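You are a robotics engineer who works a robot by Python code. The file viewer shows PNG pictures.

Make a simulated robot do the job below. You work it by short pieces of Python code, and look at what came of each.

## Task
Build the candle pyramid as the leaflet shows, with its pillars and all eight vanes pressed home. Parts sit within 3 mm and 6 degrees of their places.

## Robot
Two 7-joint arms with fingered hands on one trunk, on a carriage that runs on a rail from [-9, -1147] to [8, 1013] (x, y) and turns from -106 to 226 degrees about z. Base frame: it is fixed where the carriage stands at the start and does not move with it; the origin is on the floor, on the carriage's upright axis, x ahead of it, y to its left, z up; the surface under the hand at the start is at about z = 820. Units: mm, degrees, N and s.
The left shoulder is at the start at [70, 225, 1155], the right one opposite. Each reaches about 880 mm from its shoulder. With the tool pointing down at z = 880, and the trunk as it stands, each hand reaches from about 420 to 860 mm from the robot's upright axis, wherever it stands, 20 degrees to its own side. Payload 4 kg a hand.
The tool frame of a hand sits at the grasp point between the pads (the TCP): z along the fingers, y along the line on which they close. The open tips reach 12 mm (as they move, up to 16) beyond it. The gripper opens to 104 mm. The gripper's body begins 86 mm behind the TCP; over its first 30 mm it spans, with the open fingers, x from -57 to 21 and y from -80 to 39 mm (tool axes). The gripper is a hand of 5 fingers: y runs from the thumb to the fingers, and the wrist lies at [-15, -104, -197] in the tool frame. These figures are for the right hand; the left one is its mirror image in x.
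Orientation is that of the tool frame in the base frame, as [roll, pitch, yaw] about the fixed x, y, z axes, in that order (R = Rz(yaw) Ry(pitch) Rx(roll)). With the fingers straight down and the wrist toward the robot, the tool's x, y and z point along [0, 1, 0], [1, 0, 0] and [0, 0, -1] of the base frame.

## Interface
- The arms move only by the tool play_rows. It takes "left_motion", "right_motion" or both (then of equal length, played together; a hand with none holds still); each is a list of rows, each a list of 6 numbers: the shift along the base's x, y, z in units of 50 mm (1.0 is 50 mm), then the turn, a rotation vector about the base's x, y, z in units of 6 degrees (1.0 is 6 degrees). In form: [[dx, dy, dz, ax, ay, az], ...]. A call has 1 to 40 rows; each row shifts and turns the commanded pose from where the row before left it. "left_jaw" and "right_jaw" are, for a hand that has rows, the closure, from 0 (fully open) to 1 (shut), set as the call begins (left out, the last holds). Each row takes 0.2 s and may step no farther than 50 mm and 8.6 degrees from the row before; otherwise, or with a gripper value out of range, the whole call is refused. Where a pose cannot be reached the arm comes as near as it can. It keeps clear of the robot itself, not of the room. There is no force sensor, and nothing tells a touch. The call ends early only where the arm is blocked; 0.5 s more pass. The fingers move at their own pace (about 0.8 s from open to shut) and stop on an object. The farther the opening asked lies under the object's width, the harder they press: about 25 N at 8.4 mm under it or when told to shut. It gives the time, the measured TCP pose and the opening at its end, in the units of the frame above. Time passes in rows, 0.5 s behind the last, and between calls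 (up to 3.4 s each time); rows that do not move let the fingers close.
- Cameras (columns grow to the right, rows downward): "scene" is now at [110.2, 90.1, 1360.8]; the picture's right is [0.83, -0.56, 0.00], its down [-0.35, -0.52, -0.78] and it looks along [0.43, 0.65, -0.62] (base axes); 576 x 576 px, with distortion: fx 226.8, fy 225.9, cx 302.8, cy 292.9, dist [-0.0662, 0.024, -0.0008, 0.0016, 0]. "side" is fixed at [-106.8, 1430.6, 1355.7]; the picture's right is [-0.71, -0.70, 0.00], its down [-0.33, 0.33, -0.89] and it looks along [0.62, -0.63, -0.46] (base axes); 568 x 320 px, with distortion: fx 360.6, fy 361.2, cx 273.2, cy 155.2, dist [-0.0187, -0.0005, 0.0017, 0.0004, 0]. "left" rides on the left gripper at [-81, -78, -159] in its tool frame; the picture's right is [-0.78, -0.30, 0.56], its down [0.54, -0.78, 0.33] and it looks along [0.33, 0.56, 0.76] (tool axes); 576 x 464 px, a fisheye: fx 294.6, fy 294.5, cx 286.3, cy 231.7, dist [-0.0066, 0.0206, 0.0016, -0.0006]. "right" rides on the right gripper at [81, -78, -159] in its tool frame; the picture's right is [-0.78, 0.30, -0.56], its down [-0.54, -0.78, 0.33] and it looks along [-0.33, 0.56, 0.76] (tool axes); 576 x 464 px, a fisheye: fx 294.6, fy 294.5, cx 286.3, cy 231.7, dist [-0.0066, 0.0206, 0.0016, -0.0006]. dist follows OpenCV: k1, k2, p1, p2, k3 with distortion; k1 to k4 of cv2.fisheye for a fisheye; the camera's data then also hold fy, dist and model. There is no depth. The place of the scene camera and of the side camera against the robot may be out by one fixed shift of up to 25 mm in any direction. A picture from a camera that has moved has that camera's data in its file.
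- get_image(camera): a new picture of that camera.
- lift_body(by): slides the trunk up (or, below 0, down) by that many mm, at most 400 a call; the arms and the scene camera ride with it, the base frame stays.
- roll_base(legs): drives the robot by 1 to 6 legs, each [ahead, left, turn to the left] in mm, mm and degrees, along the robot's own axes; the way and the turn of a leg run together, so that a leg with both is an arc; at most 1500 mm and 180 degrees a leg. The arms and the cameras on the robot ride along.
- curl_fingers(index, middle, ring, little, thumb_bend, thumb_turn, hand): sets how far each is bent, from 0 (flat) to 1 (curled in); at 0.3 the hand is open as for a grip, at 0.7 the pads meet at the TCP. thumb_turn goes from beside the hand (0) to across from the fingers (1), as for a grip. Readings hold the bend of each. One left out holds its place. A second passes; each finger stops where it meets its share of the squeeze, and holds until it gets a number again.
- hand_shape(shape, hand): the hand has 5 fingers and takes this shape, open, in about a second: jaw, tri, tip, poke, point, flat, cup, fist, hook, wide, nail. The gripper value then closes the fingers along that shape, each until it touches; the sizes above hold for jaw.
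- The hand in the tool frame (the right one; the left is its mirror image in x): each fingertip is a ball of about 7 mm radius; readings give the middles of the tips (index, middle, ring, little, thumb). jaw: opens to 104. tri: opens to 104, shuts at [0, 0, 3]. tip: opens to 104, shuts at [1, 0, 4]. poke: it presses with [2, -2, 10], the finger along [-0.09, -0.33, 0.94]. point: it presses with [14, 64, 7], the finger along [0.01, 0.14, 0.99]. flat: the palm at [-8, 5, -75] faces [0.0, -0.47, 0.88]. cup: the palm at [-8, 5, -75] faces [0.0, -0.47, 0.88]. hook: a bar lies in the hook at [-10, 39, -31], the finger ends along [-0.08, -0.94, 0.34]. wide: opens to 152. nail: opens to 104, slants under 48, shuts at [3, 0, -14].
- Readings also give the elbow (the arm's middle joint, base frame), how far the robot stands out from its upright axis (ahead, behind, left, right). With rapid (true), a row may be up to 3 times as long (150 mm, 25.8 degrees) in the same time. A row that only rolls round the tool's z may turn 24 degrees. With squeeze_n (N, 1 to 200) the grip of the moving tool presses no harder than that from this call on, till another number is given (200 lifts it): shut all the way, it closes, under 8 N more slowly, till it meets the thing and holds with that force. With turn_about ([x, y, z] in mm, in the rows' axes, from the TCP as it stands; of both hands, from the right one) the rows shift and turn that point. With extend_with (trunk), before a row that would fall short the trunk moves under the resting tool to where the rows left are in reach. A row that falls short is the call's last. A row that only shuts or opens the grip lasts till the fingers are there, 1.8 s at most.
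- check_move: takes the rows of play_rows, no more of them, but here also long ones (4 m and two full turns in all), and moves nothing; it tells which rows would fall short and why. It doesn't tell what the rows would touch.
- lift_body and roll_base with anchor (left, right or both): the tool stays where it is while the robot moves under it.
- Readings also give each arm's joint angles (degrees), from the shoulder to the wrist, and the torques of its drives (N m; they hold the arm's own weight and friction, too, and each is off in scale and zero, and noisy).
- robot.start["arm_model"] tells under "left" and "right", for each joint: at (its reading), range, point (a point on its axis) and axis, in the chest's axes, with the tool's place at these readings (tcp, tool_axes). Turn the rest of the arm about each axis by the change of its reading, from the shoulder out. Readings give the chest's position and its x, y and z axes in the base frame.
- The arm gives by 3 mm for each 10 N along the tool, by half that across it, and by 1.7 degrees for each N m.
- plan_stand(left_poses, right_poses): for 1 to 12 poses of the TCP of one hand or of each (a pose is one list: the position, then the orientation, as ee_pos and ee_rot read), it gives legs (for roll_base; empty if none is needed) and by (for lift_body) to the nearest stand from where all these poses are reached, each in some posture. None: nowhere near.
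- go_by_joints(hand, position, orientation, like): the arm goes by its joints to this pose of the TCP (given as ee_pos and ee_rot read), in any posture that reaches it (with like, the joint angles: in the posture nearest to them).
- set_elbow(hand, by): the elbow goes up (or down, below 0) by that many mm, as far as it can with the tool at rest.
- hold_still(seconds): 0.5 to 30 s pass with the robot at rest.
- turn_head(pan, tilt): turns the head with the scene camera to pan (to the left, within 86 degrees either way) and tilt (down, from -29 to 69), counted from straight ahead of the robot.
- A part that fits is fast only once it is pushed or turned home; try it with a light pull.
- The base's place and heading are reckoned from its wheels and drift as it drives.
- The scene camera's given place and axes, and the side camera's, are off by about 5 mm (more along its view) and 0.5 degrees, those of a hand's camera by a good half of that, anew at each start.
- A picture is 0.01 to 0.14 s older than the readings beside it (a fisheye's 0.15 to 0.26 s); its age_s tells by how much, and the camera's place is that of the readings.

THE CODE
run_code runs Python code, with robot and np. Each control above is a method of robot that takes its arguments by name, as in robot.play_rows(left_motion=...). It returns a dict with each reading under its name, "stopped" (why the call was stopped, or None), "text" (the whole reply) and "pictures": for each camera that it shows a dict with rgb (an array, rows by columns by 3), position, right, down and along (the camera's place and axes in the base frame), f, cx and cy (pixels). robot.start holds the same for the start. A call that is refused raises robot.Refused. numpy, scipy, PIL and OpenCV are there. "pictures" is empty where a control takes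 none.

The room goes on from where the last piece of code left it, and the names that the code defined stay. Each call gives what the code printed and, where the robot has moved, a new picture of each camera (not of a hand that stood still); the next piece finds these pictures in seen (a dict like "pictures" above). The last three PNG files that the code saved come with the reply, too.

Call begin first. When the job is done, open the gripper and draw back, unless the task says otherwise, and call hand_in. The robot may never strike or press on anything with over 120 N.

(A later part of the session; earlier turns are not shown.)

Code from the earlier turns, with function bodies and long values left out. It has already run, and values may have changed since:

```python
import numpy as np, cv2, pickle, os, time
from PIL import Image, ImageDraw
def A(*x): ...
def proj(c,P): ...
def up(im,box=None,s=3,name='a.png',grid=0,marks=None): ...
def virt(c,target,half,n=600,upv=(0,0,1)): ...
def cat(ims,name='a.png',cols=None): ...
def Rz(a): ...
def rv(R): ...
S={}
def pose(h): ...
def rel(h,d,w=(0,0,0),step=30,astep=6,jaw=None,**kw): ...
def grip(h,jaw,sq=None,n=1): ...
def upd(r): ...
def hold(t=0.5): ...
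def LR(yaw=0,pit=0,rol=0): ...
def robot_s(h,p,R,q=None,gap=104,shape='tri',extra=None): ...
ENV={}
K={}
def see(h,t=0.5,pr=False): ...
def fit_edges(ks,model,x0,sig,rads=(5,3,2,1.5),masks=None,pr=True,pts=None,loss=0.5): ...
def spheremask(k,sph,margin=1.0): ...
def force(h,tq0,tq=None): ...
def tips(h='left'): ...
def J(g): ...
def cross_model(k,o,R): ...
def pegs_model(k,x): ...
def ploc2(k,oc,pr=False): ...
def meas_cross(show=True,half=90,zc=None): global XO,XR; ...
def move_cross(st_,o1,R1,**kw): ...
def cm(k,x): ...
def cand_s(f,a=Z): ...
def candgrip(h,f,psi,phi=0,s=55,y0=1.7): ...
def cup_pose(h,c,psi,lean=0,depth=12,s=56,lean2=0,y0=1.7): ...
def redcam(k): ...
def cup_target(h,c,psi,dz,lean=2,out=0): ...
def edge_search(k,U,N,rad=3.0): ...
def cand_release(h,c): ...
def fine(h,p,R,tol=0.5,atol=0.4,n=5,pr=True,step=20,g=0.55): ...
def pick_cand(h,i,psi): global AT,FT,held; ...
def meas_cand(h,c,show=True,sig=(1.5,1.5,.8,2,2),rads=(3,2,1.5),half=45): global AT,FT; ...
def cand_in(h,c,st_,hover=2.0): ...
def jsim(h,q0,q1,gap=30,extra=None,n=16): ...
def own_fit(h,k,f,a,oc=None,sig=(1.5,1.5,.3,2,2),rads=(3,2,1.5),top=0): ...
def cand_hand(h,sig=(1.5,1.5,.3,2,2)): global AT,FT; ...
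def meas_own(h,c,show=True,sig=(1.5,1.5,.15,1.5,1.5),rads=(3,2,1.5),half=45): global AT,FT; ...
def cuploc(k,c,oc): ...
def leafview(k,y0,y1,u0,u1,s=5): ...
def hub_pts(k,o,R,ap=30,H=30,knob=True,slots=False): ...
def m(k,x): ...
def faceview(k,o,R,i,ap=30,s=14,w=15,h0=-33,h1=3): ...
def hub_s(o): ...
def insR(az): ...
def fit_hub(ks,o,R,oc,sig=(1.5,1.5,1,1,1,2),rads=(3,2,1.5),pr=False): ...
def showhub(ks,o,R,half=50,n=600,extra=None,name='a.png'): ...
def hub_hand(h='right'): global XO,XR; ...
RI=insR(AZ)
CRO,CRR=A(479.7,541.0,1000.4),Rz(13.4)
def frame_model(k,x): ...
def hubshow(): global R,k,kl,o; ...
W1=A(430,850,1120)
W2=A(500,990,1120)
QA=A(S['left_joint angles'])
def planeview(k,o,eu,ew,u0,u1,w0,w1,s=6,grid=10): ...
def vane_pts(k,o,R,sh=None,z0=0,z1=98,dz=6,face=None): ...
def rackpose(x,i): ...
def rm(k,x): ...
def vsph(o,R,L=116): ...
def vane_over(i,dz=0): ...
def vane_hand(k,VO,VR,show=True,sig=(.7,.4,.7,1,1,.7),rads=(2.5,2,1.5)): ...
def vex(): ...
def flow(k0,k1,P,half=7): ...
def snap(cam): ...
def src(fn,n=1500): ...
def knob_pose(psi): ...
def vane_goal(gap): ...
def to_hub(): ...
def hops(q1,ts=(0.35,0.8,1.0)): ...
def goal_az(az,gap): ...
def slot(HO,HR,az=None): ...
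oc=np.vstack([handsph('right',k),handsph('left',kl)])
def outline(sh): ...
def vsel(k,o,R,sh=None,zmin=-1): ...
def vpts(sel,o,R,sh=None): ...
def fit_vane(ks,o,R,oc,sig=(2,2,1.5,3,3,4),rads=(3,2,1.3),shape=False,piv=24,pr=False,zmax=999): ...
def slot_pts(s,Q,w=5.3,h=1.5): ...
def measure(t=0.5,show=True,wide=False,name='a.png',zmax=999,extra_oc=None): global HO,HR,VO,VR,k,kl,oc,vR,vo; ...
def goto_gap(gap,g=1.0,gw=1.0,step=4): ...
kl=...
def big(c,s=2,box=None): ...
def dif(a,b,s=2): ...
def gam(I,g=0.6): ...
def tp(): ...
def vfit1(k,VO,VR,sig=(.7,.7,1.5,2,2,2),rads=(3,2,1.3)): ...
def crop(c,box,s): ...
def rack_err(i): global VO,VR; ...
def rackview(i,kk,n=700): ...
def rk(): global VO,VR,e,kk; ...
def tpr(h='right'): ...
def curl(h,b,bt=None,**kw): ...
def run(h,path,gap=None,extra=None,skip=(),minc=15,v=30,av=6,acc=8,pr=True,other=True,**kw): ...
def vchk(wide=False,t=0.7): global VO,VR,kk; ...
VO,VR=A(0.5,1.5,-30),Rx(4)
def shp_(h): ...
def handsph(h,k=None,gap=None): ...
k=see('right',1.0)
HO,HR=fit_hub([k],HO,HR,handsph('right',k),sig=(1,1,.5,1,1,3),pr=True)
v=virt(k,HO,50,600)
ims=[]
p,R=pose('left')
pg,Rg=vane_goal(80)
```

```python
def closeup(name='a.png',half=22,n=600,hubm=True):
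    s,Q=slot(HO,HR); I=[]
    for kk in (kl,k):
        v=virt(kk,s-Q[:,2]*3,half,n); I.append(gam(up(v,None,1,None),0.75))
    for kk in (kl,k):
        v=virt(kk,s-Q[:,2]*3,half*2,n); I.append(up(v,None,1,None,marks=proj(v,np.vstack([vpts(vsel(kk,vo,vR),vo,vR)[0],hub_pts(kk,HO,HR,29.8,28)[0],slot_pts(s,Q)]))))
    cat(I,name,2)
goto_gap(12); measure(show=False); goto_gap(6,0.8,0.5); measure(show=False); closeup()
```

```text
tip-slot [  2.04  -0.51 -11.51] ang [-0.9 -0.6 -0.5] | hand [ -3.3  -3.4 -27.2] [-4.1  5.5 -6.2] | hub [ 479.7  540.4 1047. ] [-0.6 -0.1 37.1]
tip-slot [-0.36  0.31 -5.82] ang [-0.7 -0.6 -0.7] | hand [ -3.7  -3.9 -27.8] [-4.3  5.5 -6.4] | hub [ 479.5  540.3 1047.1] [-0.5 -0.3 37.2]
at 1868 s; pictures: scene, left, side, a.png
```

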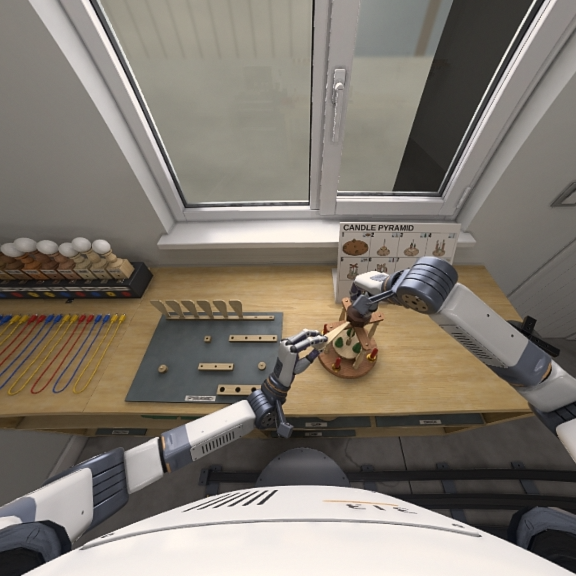

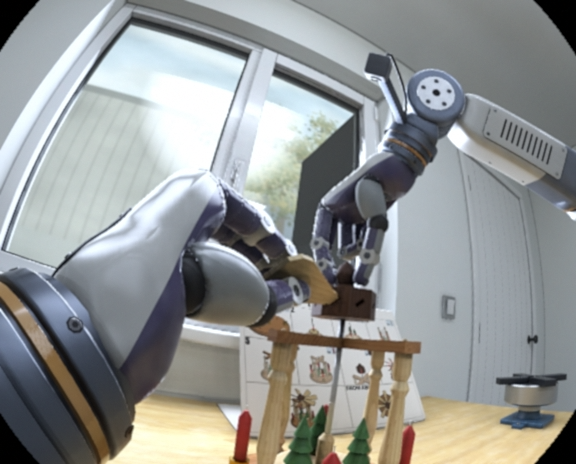

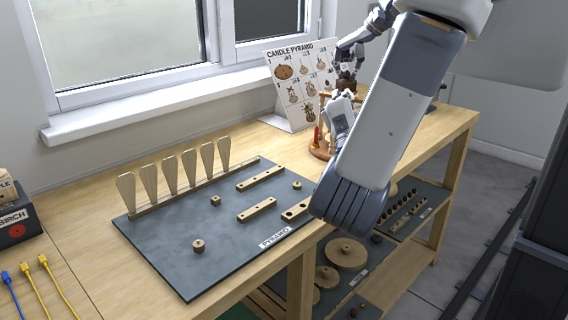

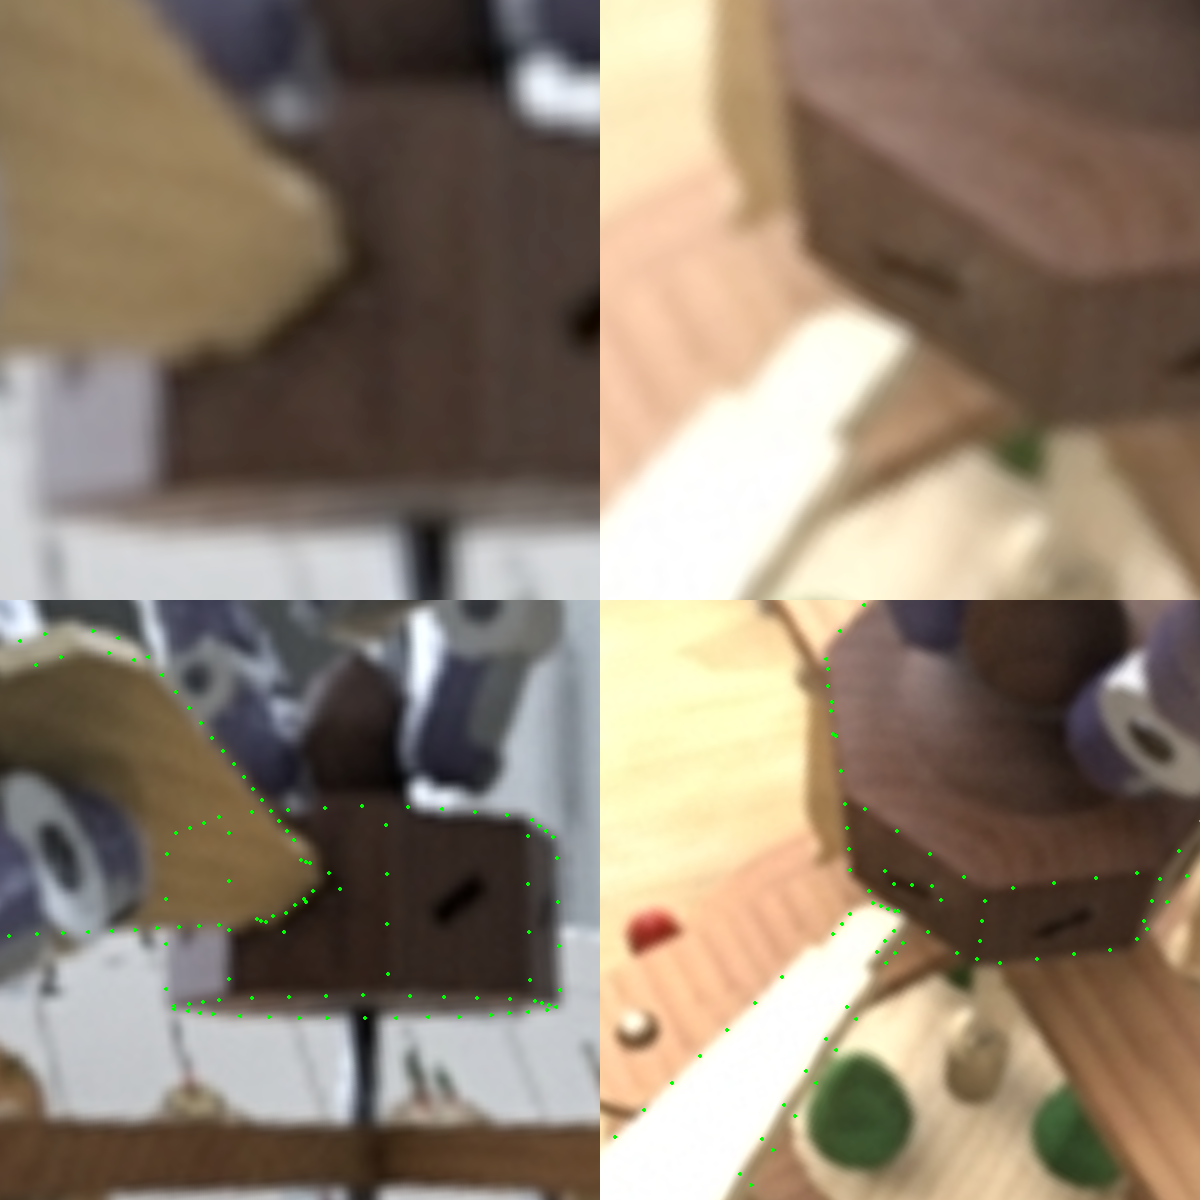

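```python
goto_gap(2.5,0.5,0.3,step=2); measure(show=False)
goto_gap(-3,0.5,0.0,step=1.5); e,w=measure(show=False,zmax=106); closeup()
```

```text
tip-slot [-0.14 -0.7  -3.37] ang [-0.4 -0.4 -0.4] | hand [ -3.5  -3.9 -27.9] [-4.3  5.4 -6.4] | hub [ 479.9  540.4 1046.9] [-0.9 -0.2 37.1]
tip-slot [-0.26  0.11  3.55] ang [-0.2 -0.  -0.4] | hand [ -3.6  -3.6 -27.8] [-3.9  5.6 -6.1] | hub [ 479.8  540.4 1046.9] [-0.7 -0.4 36.8]
at 1872 s; pictures: scene, left, side, a.png
```

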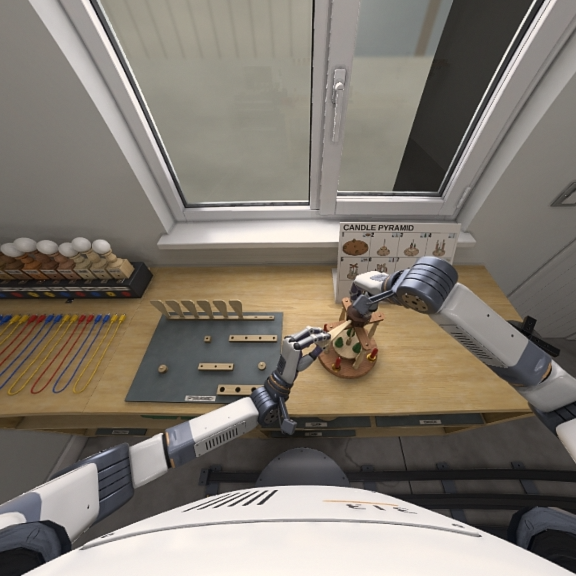

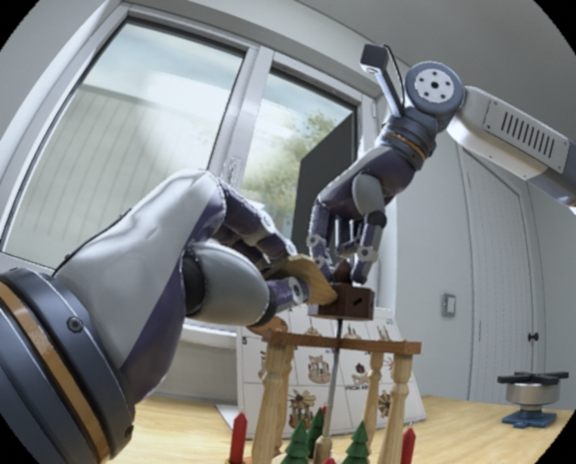

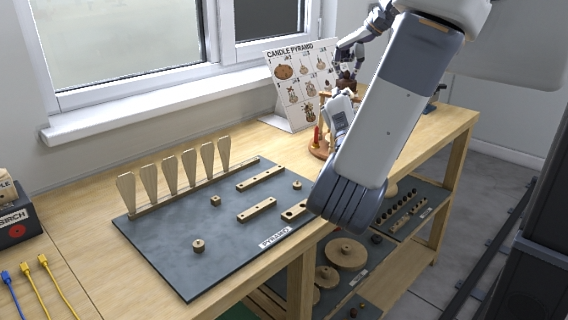

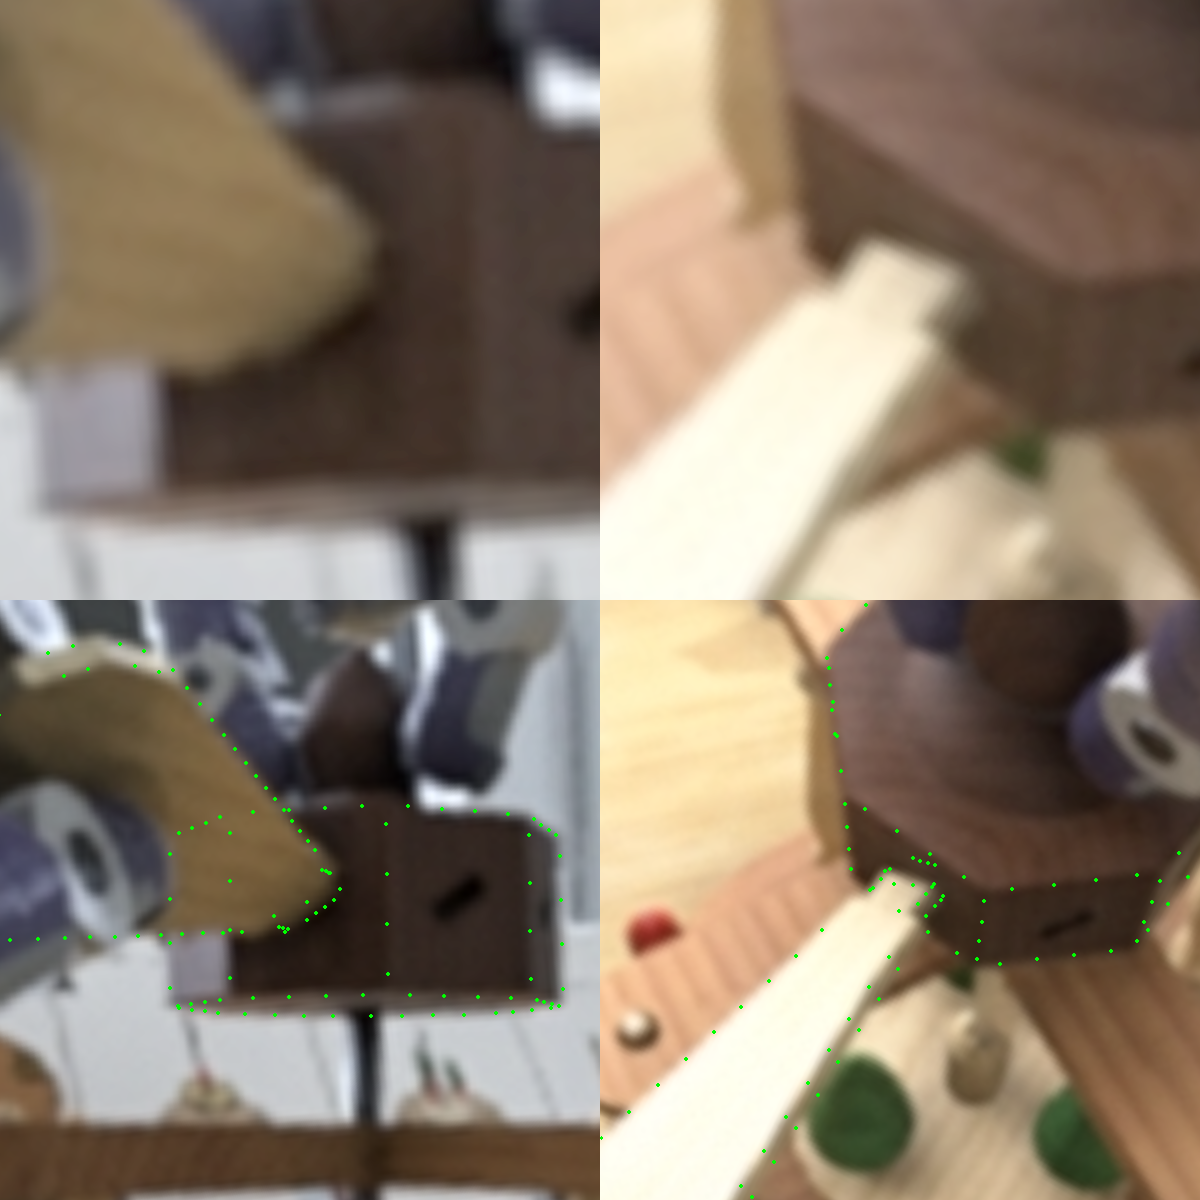

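```python
tql=A(S['left_joint torques']); tqr=A(S['right_joint torques'])
def pushv(d,step=1.0):
    s,Q=slot(HO,HR); rel('left',Q[:,2]*d,step=step)
for i in range(4):
    pushv(2); e,w=measure(show=False,zmax=100); s,Q=slot(HO,HR)
    print('    F',np.round(force('left',tql)@Q,1),np.round(force('right',tqr)@Q,1),tp())
    if VO[2]<-30: break
closeup()
```

```text
tip-slot [-0.58  0.49  5.25] ang [-0.2 -0.4 -0.3] | hand [ -3.3  -3.6 -27.7] [-4.1  5.3 -6.2] | hub [ 479.8  540.5 1046.9] [-0.9 -0.3 37.1]
    F [-0.3  0.   0.8] [-0.2  0.1 -0. ]   0.0 | [-4.9  5.9  2.8 11.8  3.5  1.9 -1.4 -6.3  4.3] | dy 11.0 mid -0.8
tip-slot [ 0.2  -0.07  6.97] ang [-0.1 -0.2 -0.4] | hand [ -3.7  -3.7 -27.8] [-3.9  5.4 -6. ] | hub [ 479.9  540.4 1046.8] [-0.8 -0.5 37. ]
    F [-0.2 -0.3  0.6] [ 0.2 -0.1  0. ]   0.0 | [-4.9  5.9  2.8 11.8  3.5  1.9 -1.4 -6.3  4.3] | dy 11.0 mid -0.8
tip-slot [-0.24 -0.12  8.49] ang [-0.  -0.3 -0.2] | hand [ -3.7  -3.8 -27.6] [-4.2  5.6 -6. ] | hub [ 479.7  540.4 1047.1] [-1.  -0.4 37.3]
    F [-0.3 -0.   0.9] [ 0.3 -0.  -0. ]   0.0 | [-4.9  5.9  2.8 11.8  3.5  1.9 -1.4 -6.3  4.3] | dy 11.0 mid -0.8
tip-slot [-0.29  0.08  8.84] ang [2.  0.7 0. ] | hand [ -3.6  -3.6 -28. ] [-3.9  5.6 -6. ] | hub [ 480.1  540.  1046.9] [-2.9 -0.9 37.6]
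    F [-0.3 -0.2  0.4] [-0.  -0.1 -0.3]   0.0 | [-4.5  4.9  3.1 11.8  3.5  1.9 -1.4 -6.3  4.3] | dy 10.5 mid -1.0
at 1876 s; pictures: scene, left, side, a.png
```

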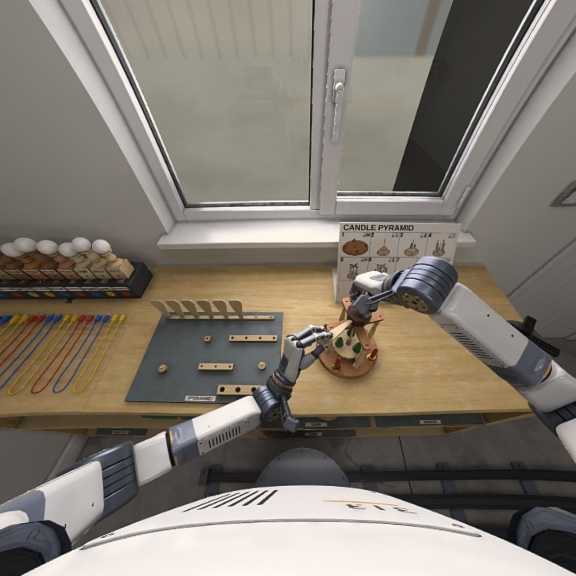

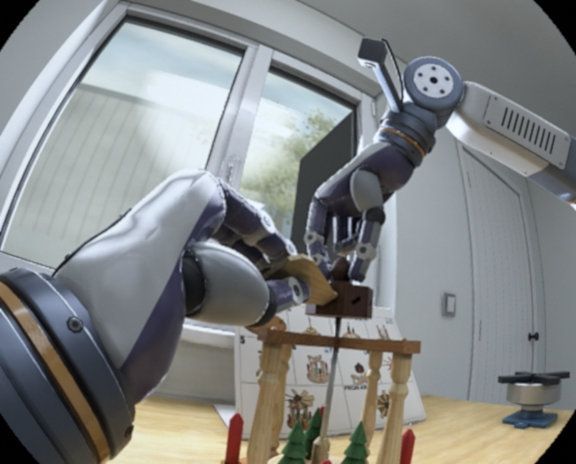

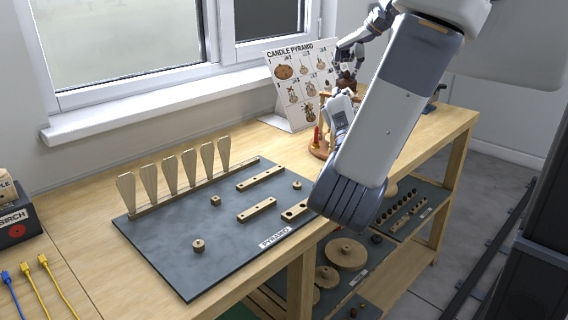

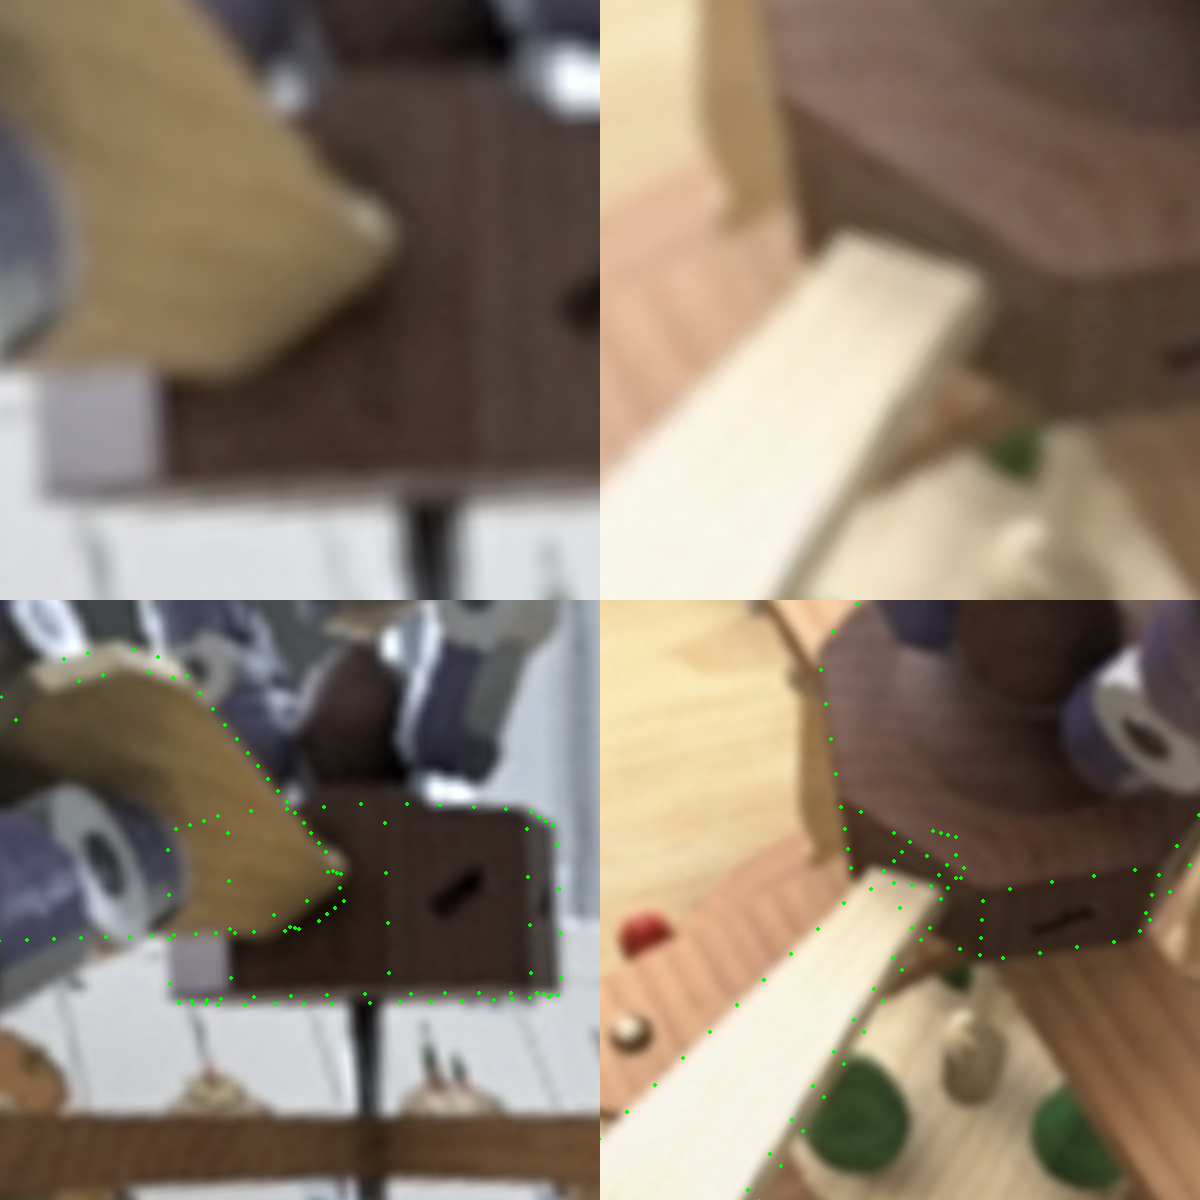

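```python
pushv(-1.2)
grip('right',J(30),200)
KN=A(479.9,540.7,1059.5)
p,R=knob_pose(5)
k=see('right'); rel('right',A(0,0,0),rv(R@k['R'].T),astep=3); k=fine('right',p,R,tol=0.6,n=3,step=3)
for g in (20,14,9): grip('right',J(g),200); print(g,tpr())
tql=A(S['left_joint torques']); tqr=A(S['right_joint torques'])
e,w=measure(show=False,zmax=100); closeup()
```

```text
fine right 1 at [ 479.46  540.82 1060.09] err [-0.35 -0.19 -0.59] [ 0.21  0.04 -0.03]
20  20.7 | [  9.4  17.1   4.6  -8.4  17.3   4.5  -0.2 -19.2   2.6] | dy 36.4 mid -1.0[0.62, 0.63, 0.95, 0.96, 0.62, 1.0]tri
14  15.0 | [  9.4  14.1   3.4  -9.1  16.1   2.6   0.  -13.7   3.2] | dy 28.8 mid 0.7[0.65, 0.64, 1.0, 1.0, 0.65, 1.0]tri
9  14.2 | [  9.1  13.2   3.   -9.1  16.1   2.6  -0.7 -13.    1.8] | dy 27.6 mid 0.8[0.66, 0.65, 1.0, 1.0, 0.65, 1.0]tri
tip-slot [-0.14  0.19  9.03] ang [-3.8 -0.6  0.5] | hand [ -3.9  -4.1 -27.9] [-4.9  5.9 -7.2] | hub [ 481.2  539.7 1046.3] [ 1.1  2.4 36.1]
at 1885 s; pictures: scene, right, side, a.png
```

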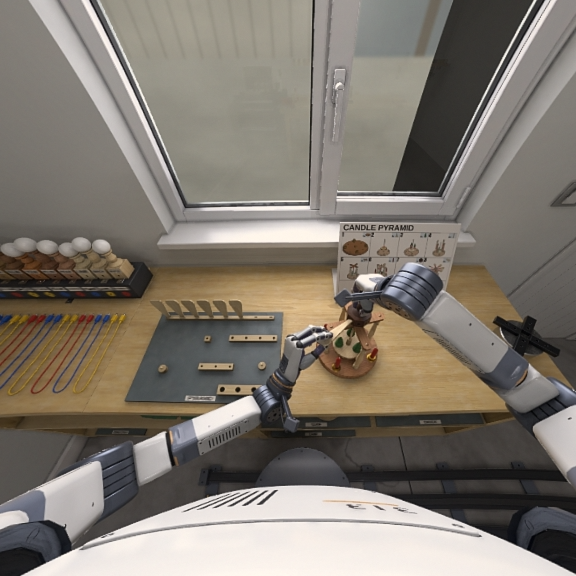

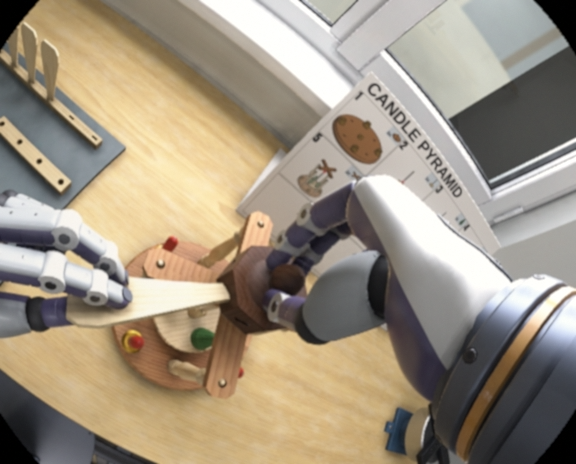

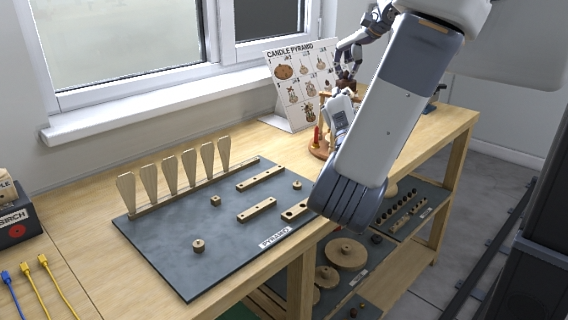

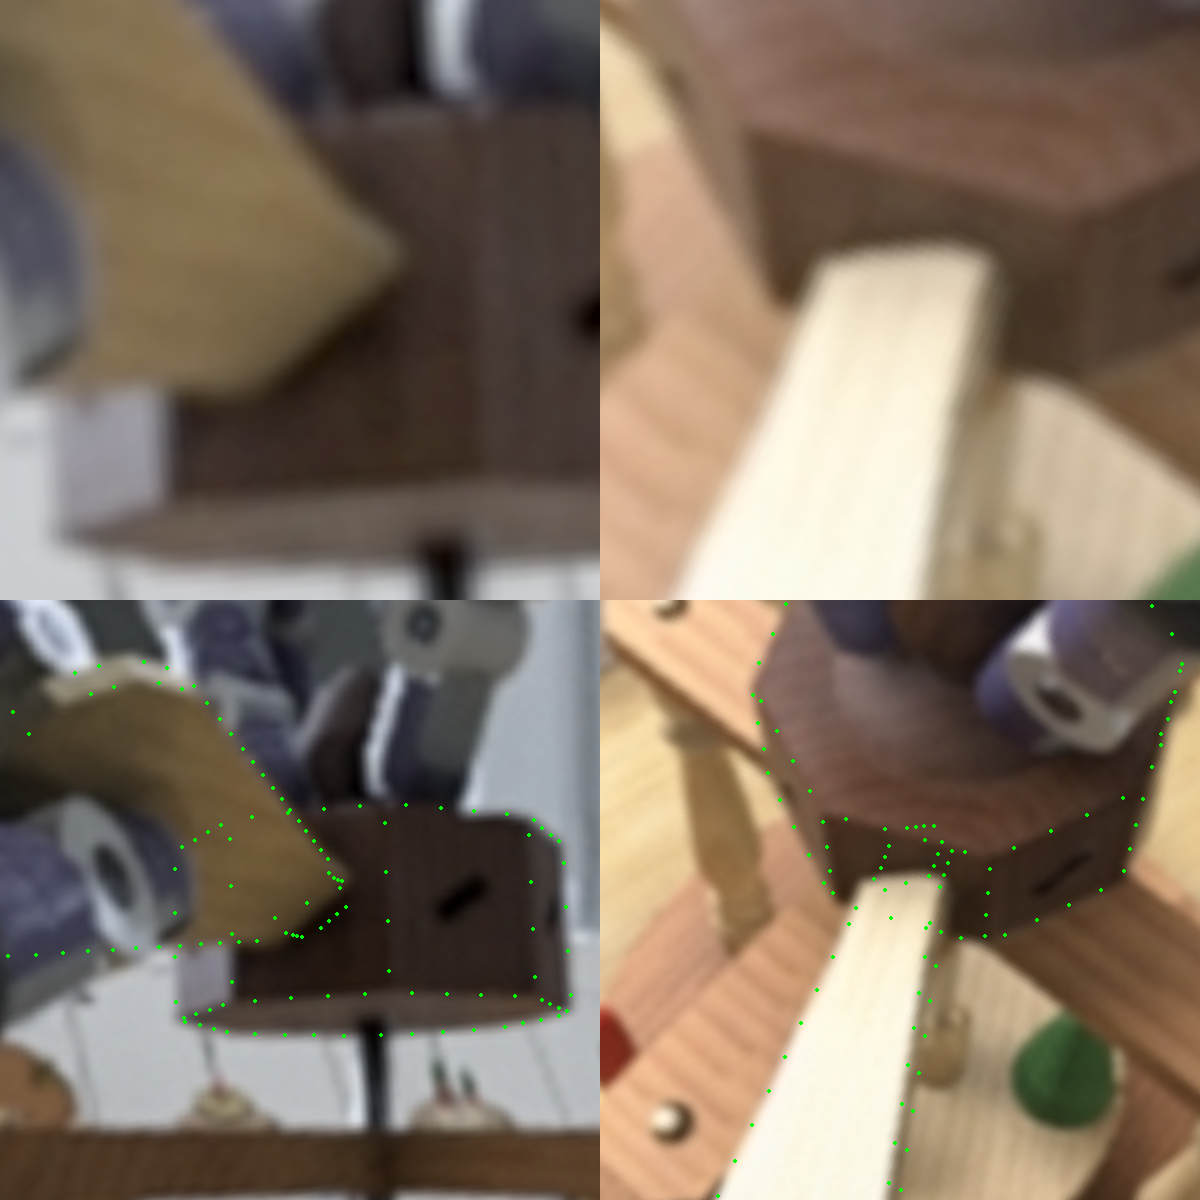

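```python
def cross_shift():
    ov=np.vstack([oc,vsph(vo,vR,104)+A(0,0,0,2),hub_s(HO)]+[ENV[n] for n in ENV if n.startswith('V')])
    def m(k_,x): return cross_model(dict(k_,cam='right'),CRO+x,CRR)
    return fit_edges([k,kl],m,np.zeros(3),[2,2,1],rads=(3,2,1.5),masks=[spheremask(kk,ov,1) for kk in (k,kl)],pr=False)
def status():
    e,w=measure(show=False,zmax=100); s,Q=slot(HO,HR)
    print('    FL',np.round(force('left',tql)@Q,1),'FR',np.round(force('right',tqr)@Q,1),'cross',np.round(cross_shift(),1),'R',np.round(tips('right'),0))
    return e,w
rel('right',(-1,1,0),step=1); hold(0.5); tql=A(S['left_joint torques']); tqr=A(S['right_joint torques'])
status()
for i in range(4):
    pushv(1.5); status()
    if VO[2]<-31: break
closeup()
```

```text
tip-slot [0.01 0.02 9.09] ang [-3.8 -0.1  0.7] | hand [ -3.8  -3.9 -27.7] [-4.6  5.9 -7.2] | hub [ 480.4  539.7 1046.2] [ 1.1  2.5 35.4]
    FL [-0.6 -0.   0.3] FR [-0.4 -0.1 -0.3] cross [-0.4 -0.9 -0.5] R [  8.  13.   3.  -9.  15.   3.  -1. -13.   2.]
tip-slot [ 0.18 -0.16 10.01] ang [-1.3 -0.3  0.5] | hand [ -4.9  -3.6 -28.3] [-3.7  6.  -8.1] | hub [ 480.1  539.2 1046. ] [-0.2  2.8 36.7]
    FL [ 0.2 -0.5  1.7] FR [-0.2  0.1  1.3] cross [-0.4 -1.2 -0.7] R [  8.  13.   3. -10.  14.   2.  -1. -13.   2.]
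tip-slot [ 0.15 -0.48  9.23] ang [ 0.1 -0.2  0.9] | hand [ -4.3  -2.8 -29.7] [-3.   5.9 -7.6] | hub [ 480.4  539.4 1046.1] [-0.8  2.5 37.1]
    FL [ 0.3 -0.3  4. ] FR [-0.7  2.1 -0.5] cross [-0.2 -1.3 -0.6] R [  9.  13.   4. -10.  14.   3.   0. -13.   3.]
tip-slot [ 0.09 -0.41  9.39] ang [ 0.3 -0.2  1. ] | hand [ -4.8  -3.6 -30.3] [-3.1  6.1 -7.4] | hub [ 480.2  539.4 1046.2] [-0.9  2.4 37.3]
    FL [ 0.2 -0.5  3.8] FR [-1.   1.4 -1. ] cross [-0.5 -1.2 -0.5] R [  9.  13.   4. -10.  14.   3.   0. -13.   3.]
tip-slot [-0.26  0.06 10.94] ang [-1.  -0.7 -0.2] | hand [ -5.3  -4.2 -30.4] [-4.1  6.  -8.7] | hub [ 480.4  539.4 1046. ] [-0.5  2.7 37.4]
    FL [-0.4  0.4  6.9] FR [ 0.3  1.4 -1.3] cross [-0.4 -1.2 -0.6] R [  9.  13.   3. -10.  14.   3.  -0. -13.   2.]
at 1892 s; pictures: scene, left, side, a.png
```

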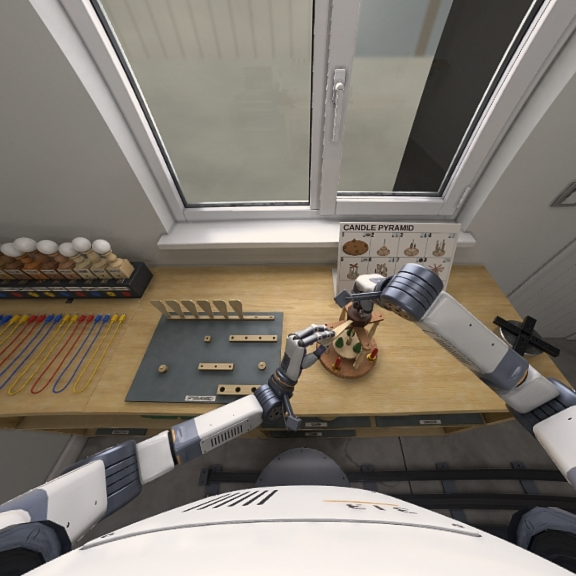

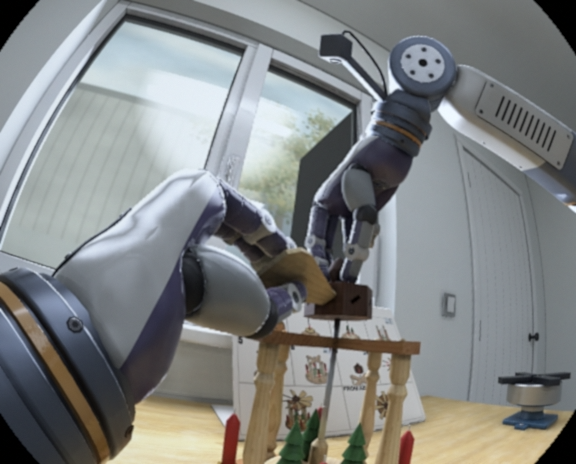

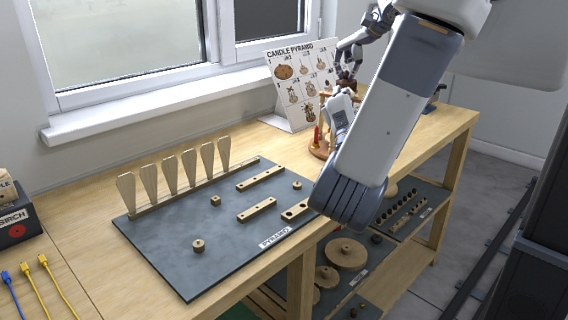

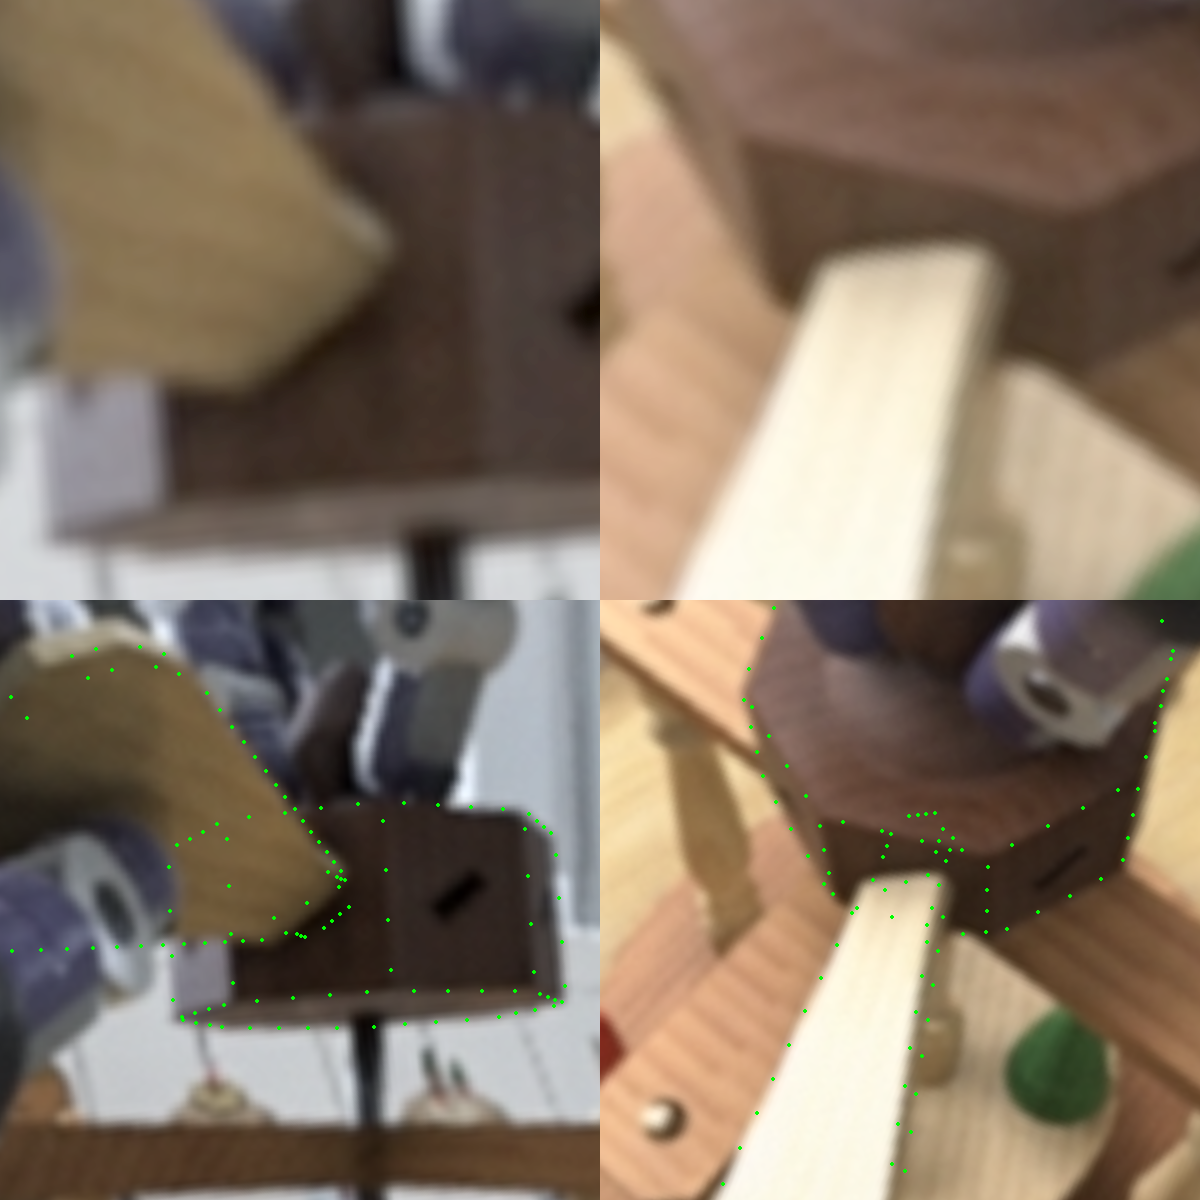

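```python
def shoulderview(s_=12):
    s,Q=slot(HO,HR)
    I=planeview(k,s+Q[:,1]*1.35,-Q[:,0],Q[:,2],-13,13,-16,8,s_,0); D=ImageDraw.Draw(I)
    for u in range(-12,13,3):
        for w in (0,-5,-10): x,y=(u+13)*s_,(8-w)*s_; D.ellipse([x-1,y-1,x+1,y+1],fill=(255,0,0))
    return I
ims=[shoulderview()]
for d in (-3,-2,-1.5,-1.5,-1.5):
    pushv(d); status(); ims.append(shoulderview())
    if force('left',tql)@slot(HO,HR)[1][:,2]<-3: break
cat(ims,'b.png'); closeup()
```

```text
tip-slot [ 0.09 -0.5   9.45] ang [-0.1 -0.   0.7] | hand [ -5.8  -4.  -31.8] [-3.4  6.3 -7.6] | hub [ 479.3  540.1 1046. ] [-0.8  2.3 37.3]
    FL [-0.2 -0.6  0.9] FR [-0.8  1.1  2.4] cross [-0.6 -0.9 -0.7] R [  9.  13.   4.  -9.  14.   2.   1. -13.   4.]
tip-slot [-0.12 -0.38  8.75] ang [-0.  -0.1  0.9] | hand [ -6.1  -3.8 -31.2] [-3.5  6.3 -7.5] | hub [ 479.1  540.4 1045.9] [-1.   2.4 37.4]
    FL [ 0.7 -1.5 -2.2] FR [-0.8  1.1  3.2] cross [-0.7 -1.  -0.7] R [  9.  12.   3.  -9.  14.   2.   1. -12.   3.]
tip-slot [-0.11 -0.54  8.65] ang [-0.  -0.   1.1] | hand [ -6.7  -4.  -30.4] [-3.5  6.7 -7.4] | hub [ 479.2  540.5 1045.8] [-0.9  2.5 37.7]
    FL [ 0.5 -1.1 -1.5] FR [-1.1  1.4  3.1] cross [-0.7 -0.9 -0.8] R [  9.  13.   3.  -8.  14.   3.   1. -12.   3.]
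tip-slot [-0.08  0.04  8.66] ang [ 0.  -0.5  0.6] | hand [ -7.5  -3.9 -28.1] [-4.   7.1 -8. ] | hub [ 479.3  540.1 1045.8] [-0.8  2.5 38.8]
    FL [ 0.2 -1.1 -1. ] FR [-1.   1.4  2.5] cross [-0.7 -0.9 -0.8] R [  8.  13.   4.  -8.  14.   3.   0. -12.   2.]
tip-slot [-0.65  0.86  8.81] ang [-0.4 -0.9  0.6] | hand [ -7.9  -3.6 -25.5] [-4.4  7.5 -7.8] | hub [ 479.3  539.9 1046. ] [-0.4  2.5 39.4]
    FL [ 0.  -0.6 -1.3] FR [-0.6  1.3  2.5] cross [-0.6 -1.  -0.7] R [  8.  13.   3.  -8.  14.   3.   0. -13.   3.]
at 1899 s; pictures: scene, left, side, b.png, a.png
```

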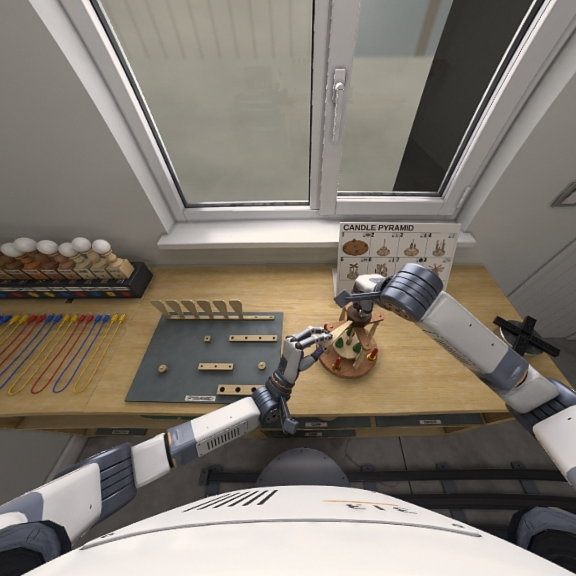

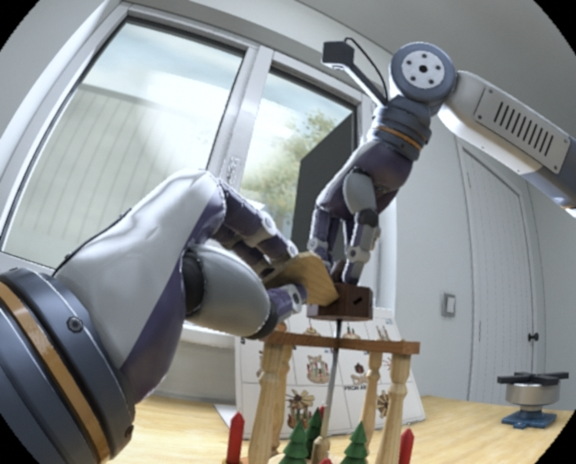

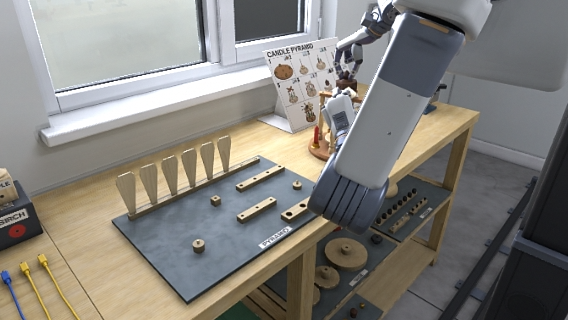

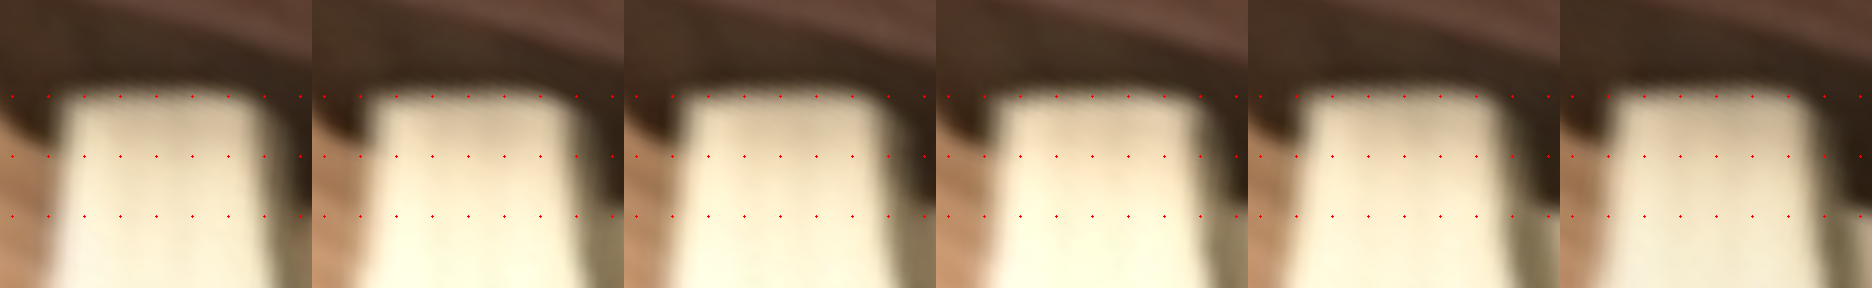

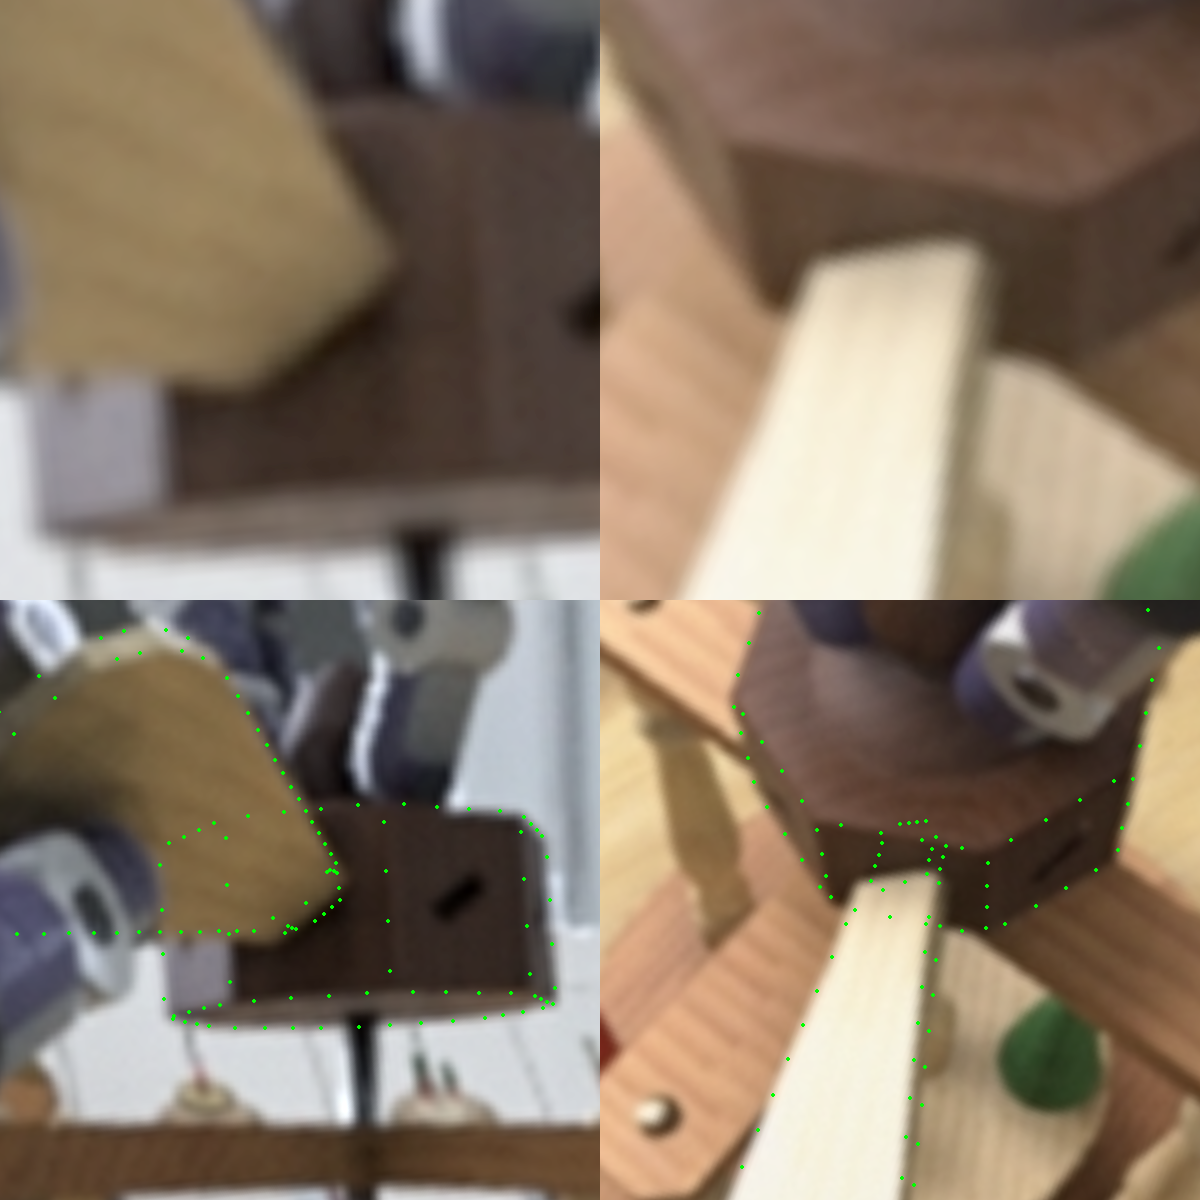

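```python
curl('left',0.64); print(tp())
e,w=status(); e,w=status(); closeup()
```

```text
15.7 | [ -5.8  13.8   4.   10.9  16.    4.1   2.5 -14.4   2. ] | dy 29.3 mid 0.2
tip-slot [0.38 0.73 8.02] ang [-2.2  0.3 -0. ] | hand [ -7.5  -3.2 -25.1] [-4.8  8.2 -8.2] | hub [ 480.1  540.1 1046.1] [ 0.6  2.6 38.1]
    FL [-0.6  0.6  1.9] FR [-0.2  1.   0.1] cross [-0.7 -0.9 -0.7] R [  9.  13.   4.  -9.  14.   3.  -0. -14.   3.]
tip-slot [-0.57  2.47  7.98] ang [-3.  -0.5  0.6] | hand [ -6.7  -3.1 -25.4] [-5.5  7.4 -7.5] | hub [ 479.9  540.2 1046.1] [ 0.5  2.6 38. ]
    FL [-0.3  0.1  0.3] FR [-0.4  0.9  0.3] cross [-0.7 -0.9 -0.7] R [  9.  13.   4.  -9.  14.   3.  -0. -14.   3.]
at 1901 s; pictures: scene, left, side, a.png
```

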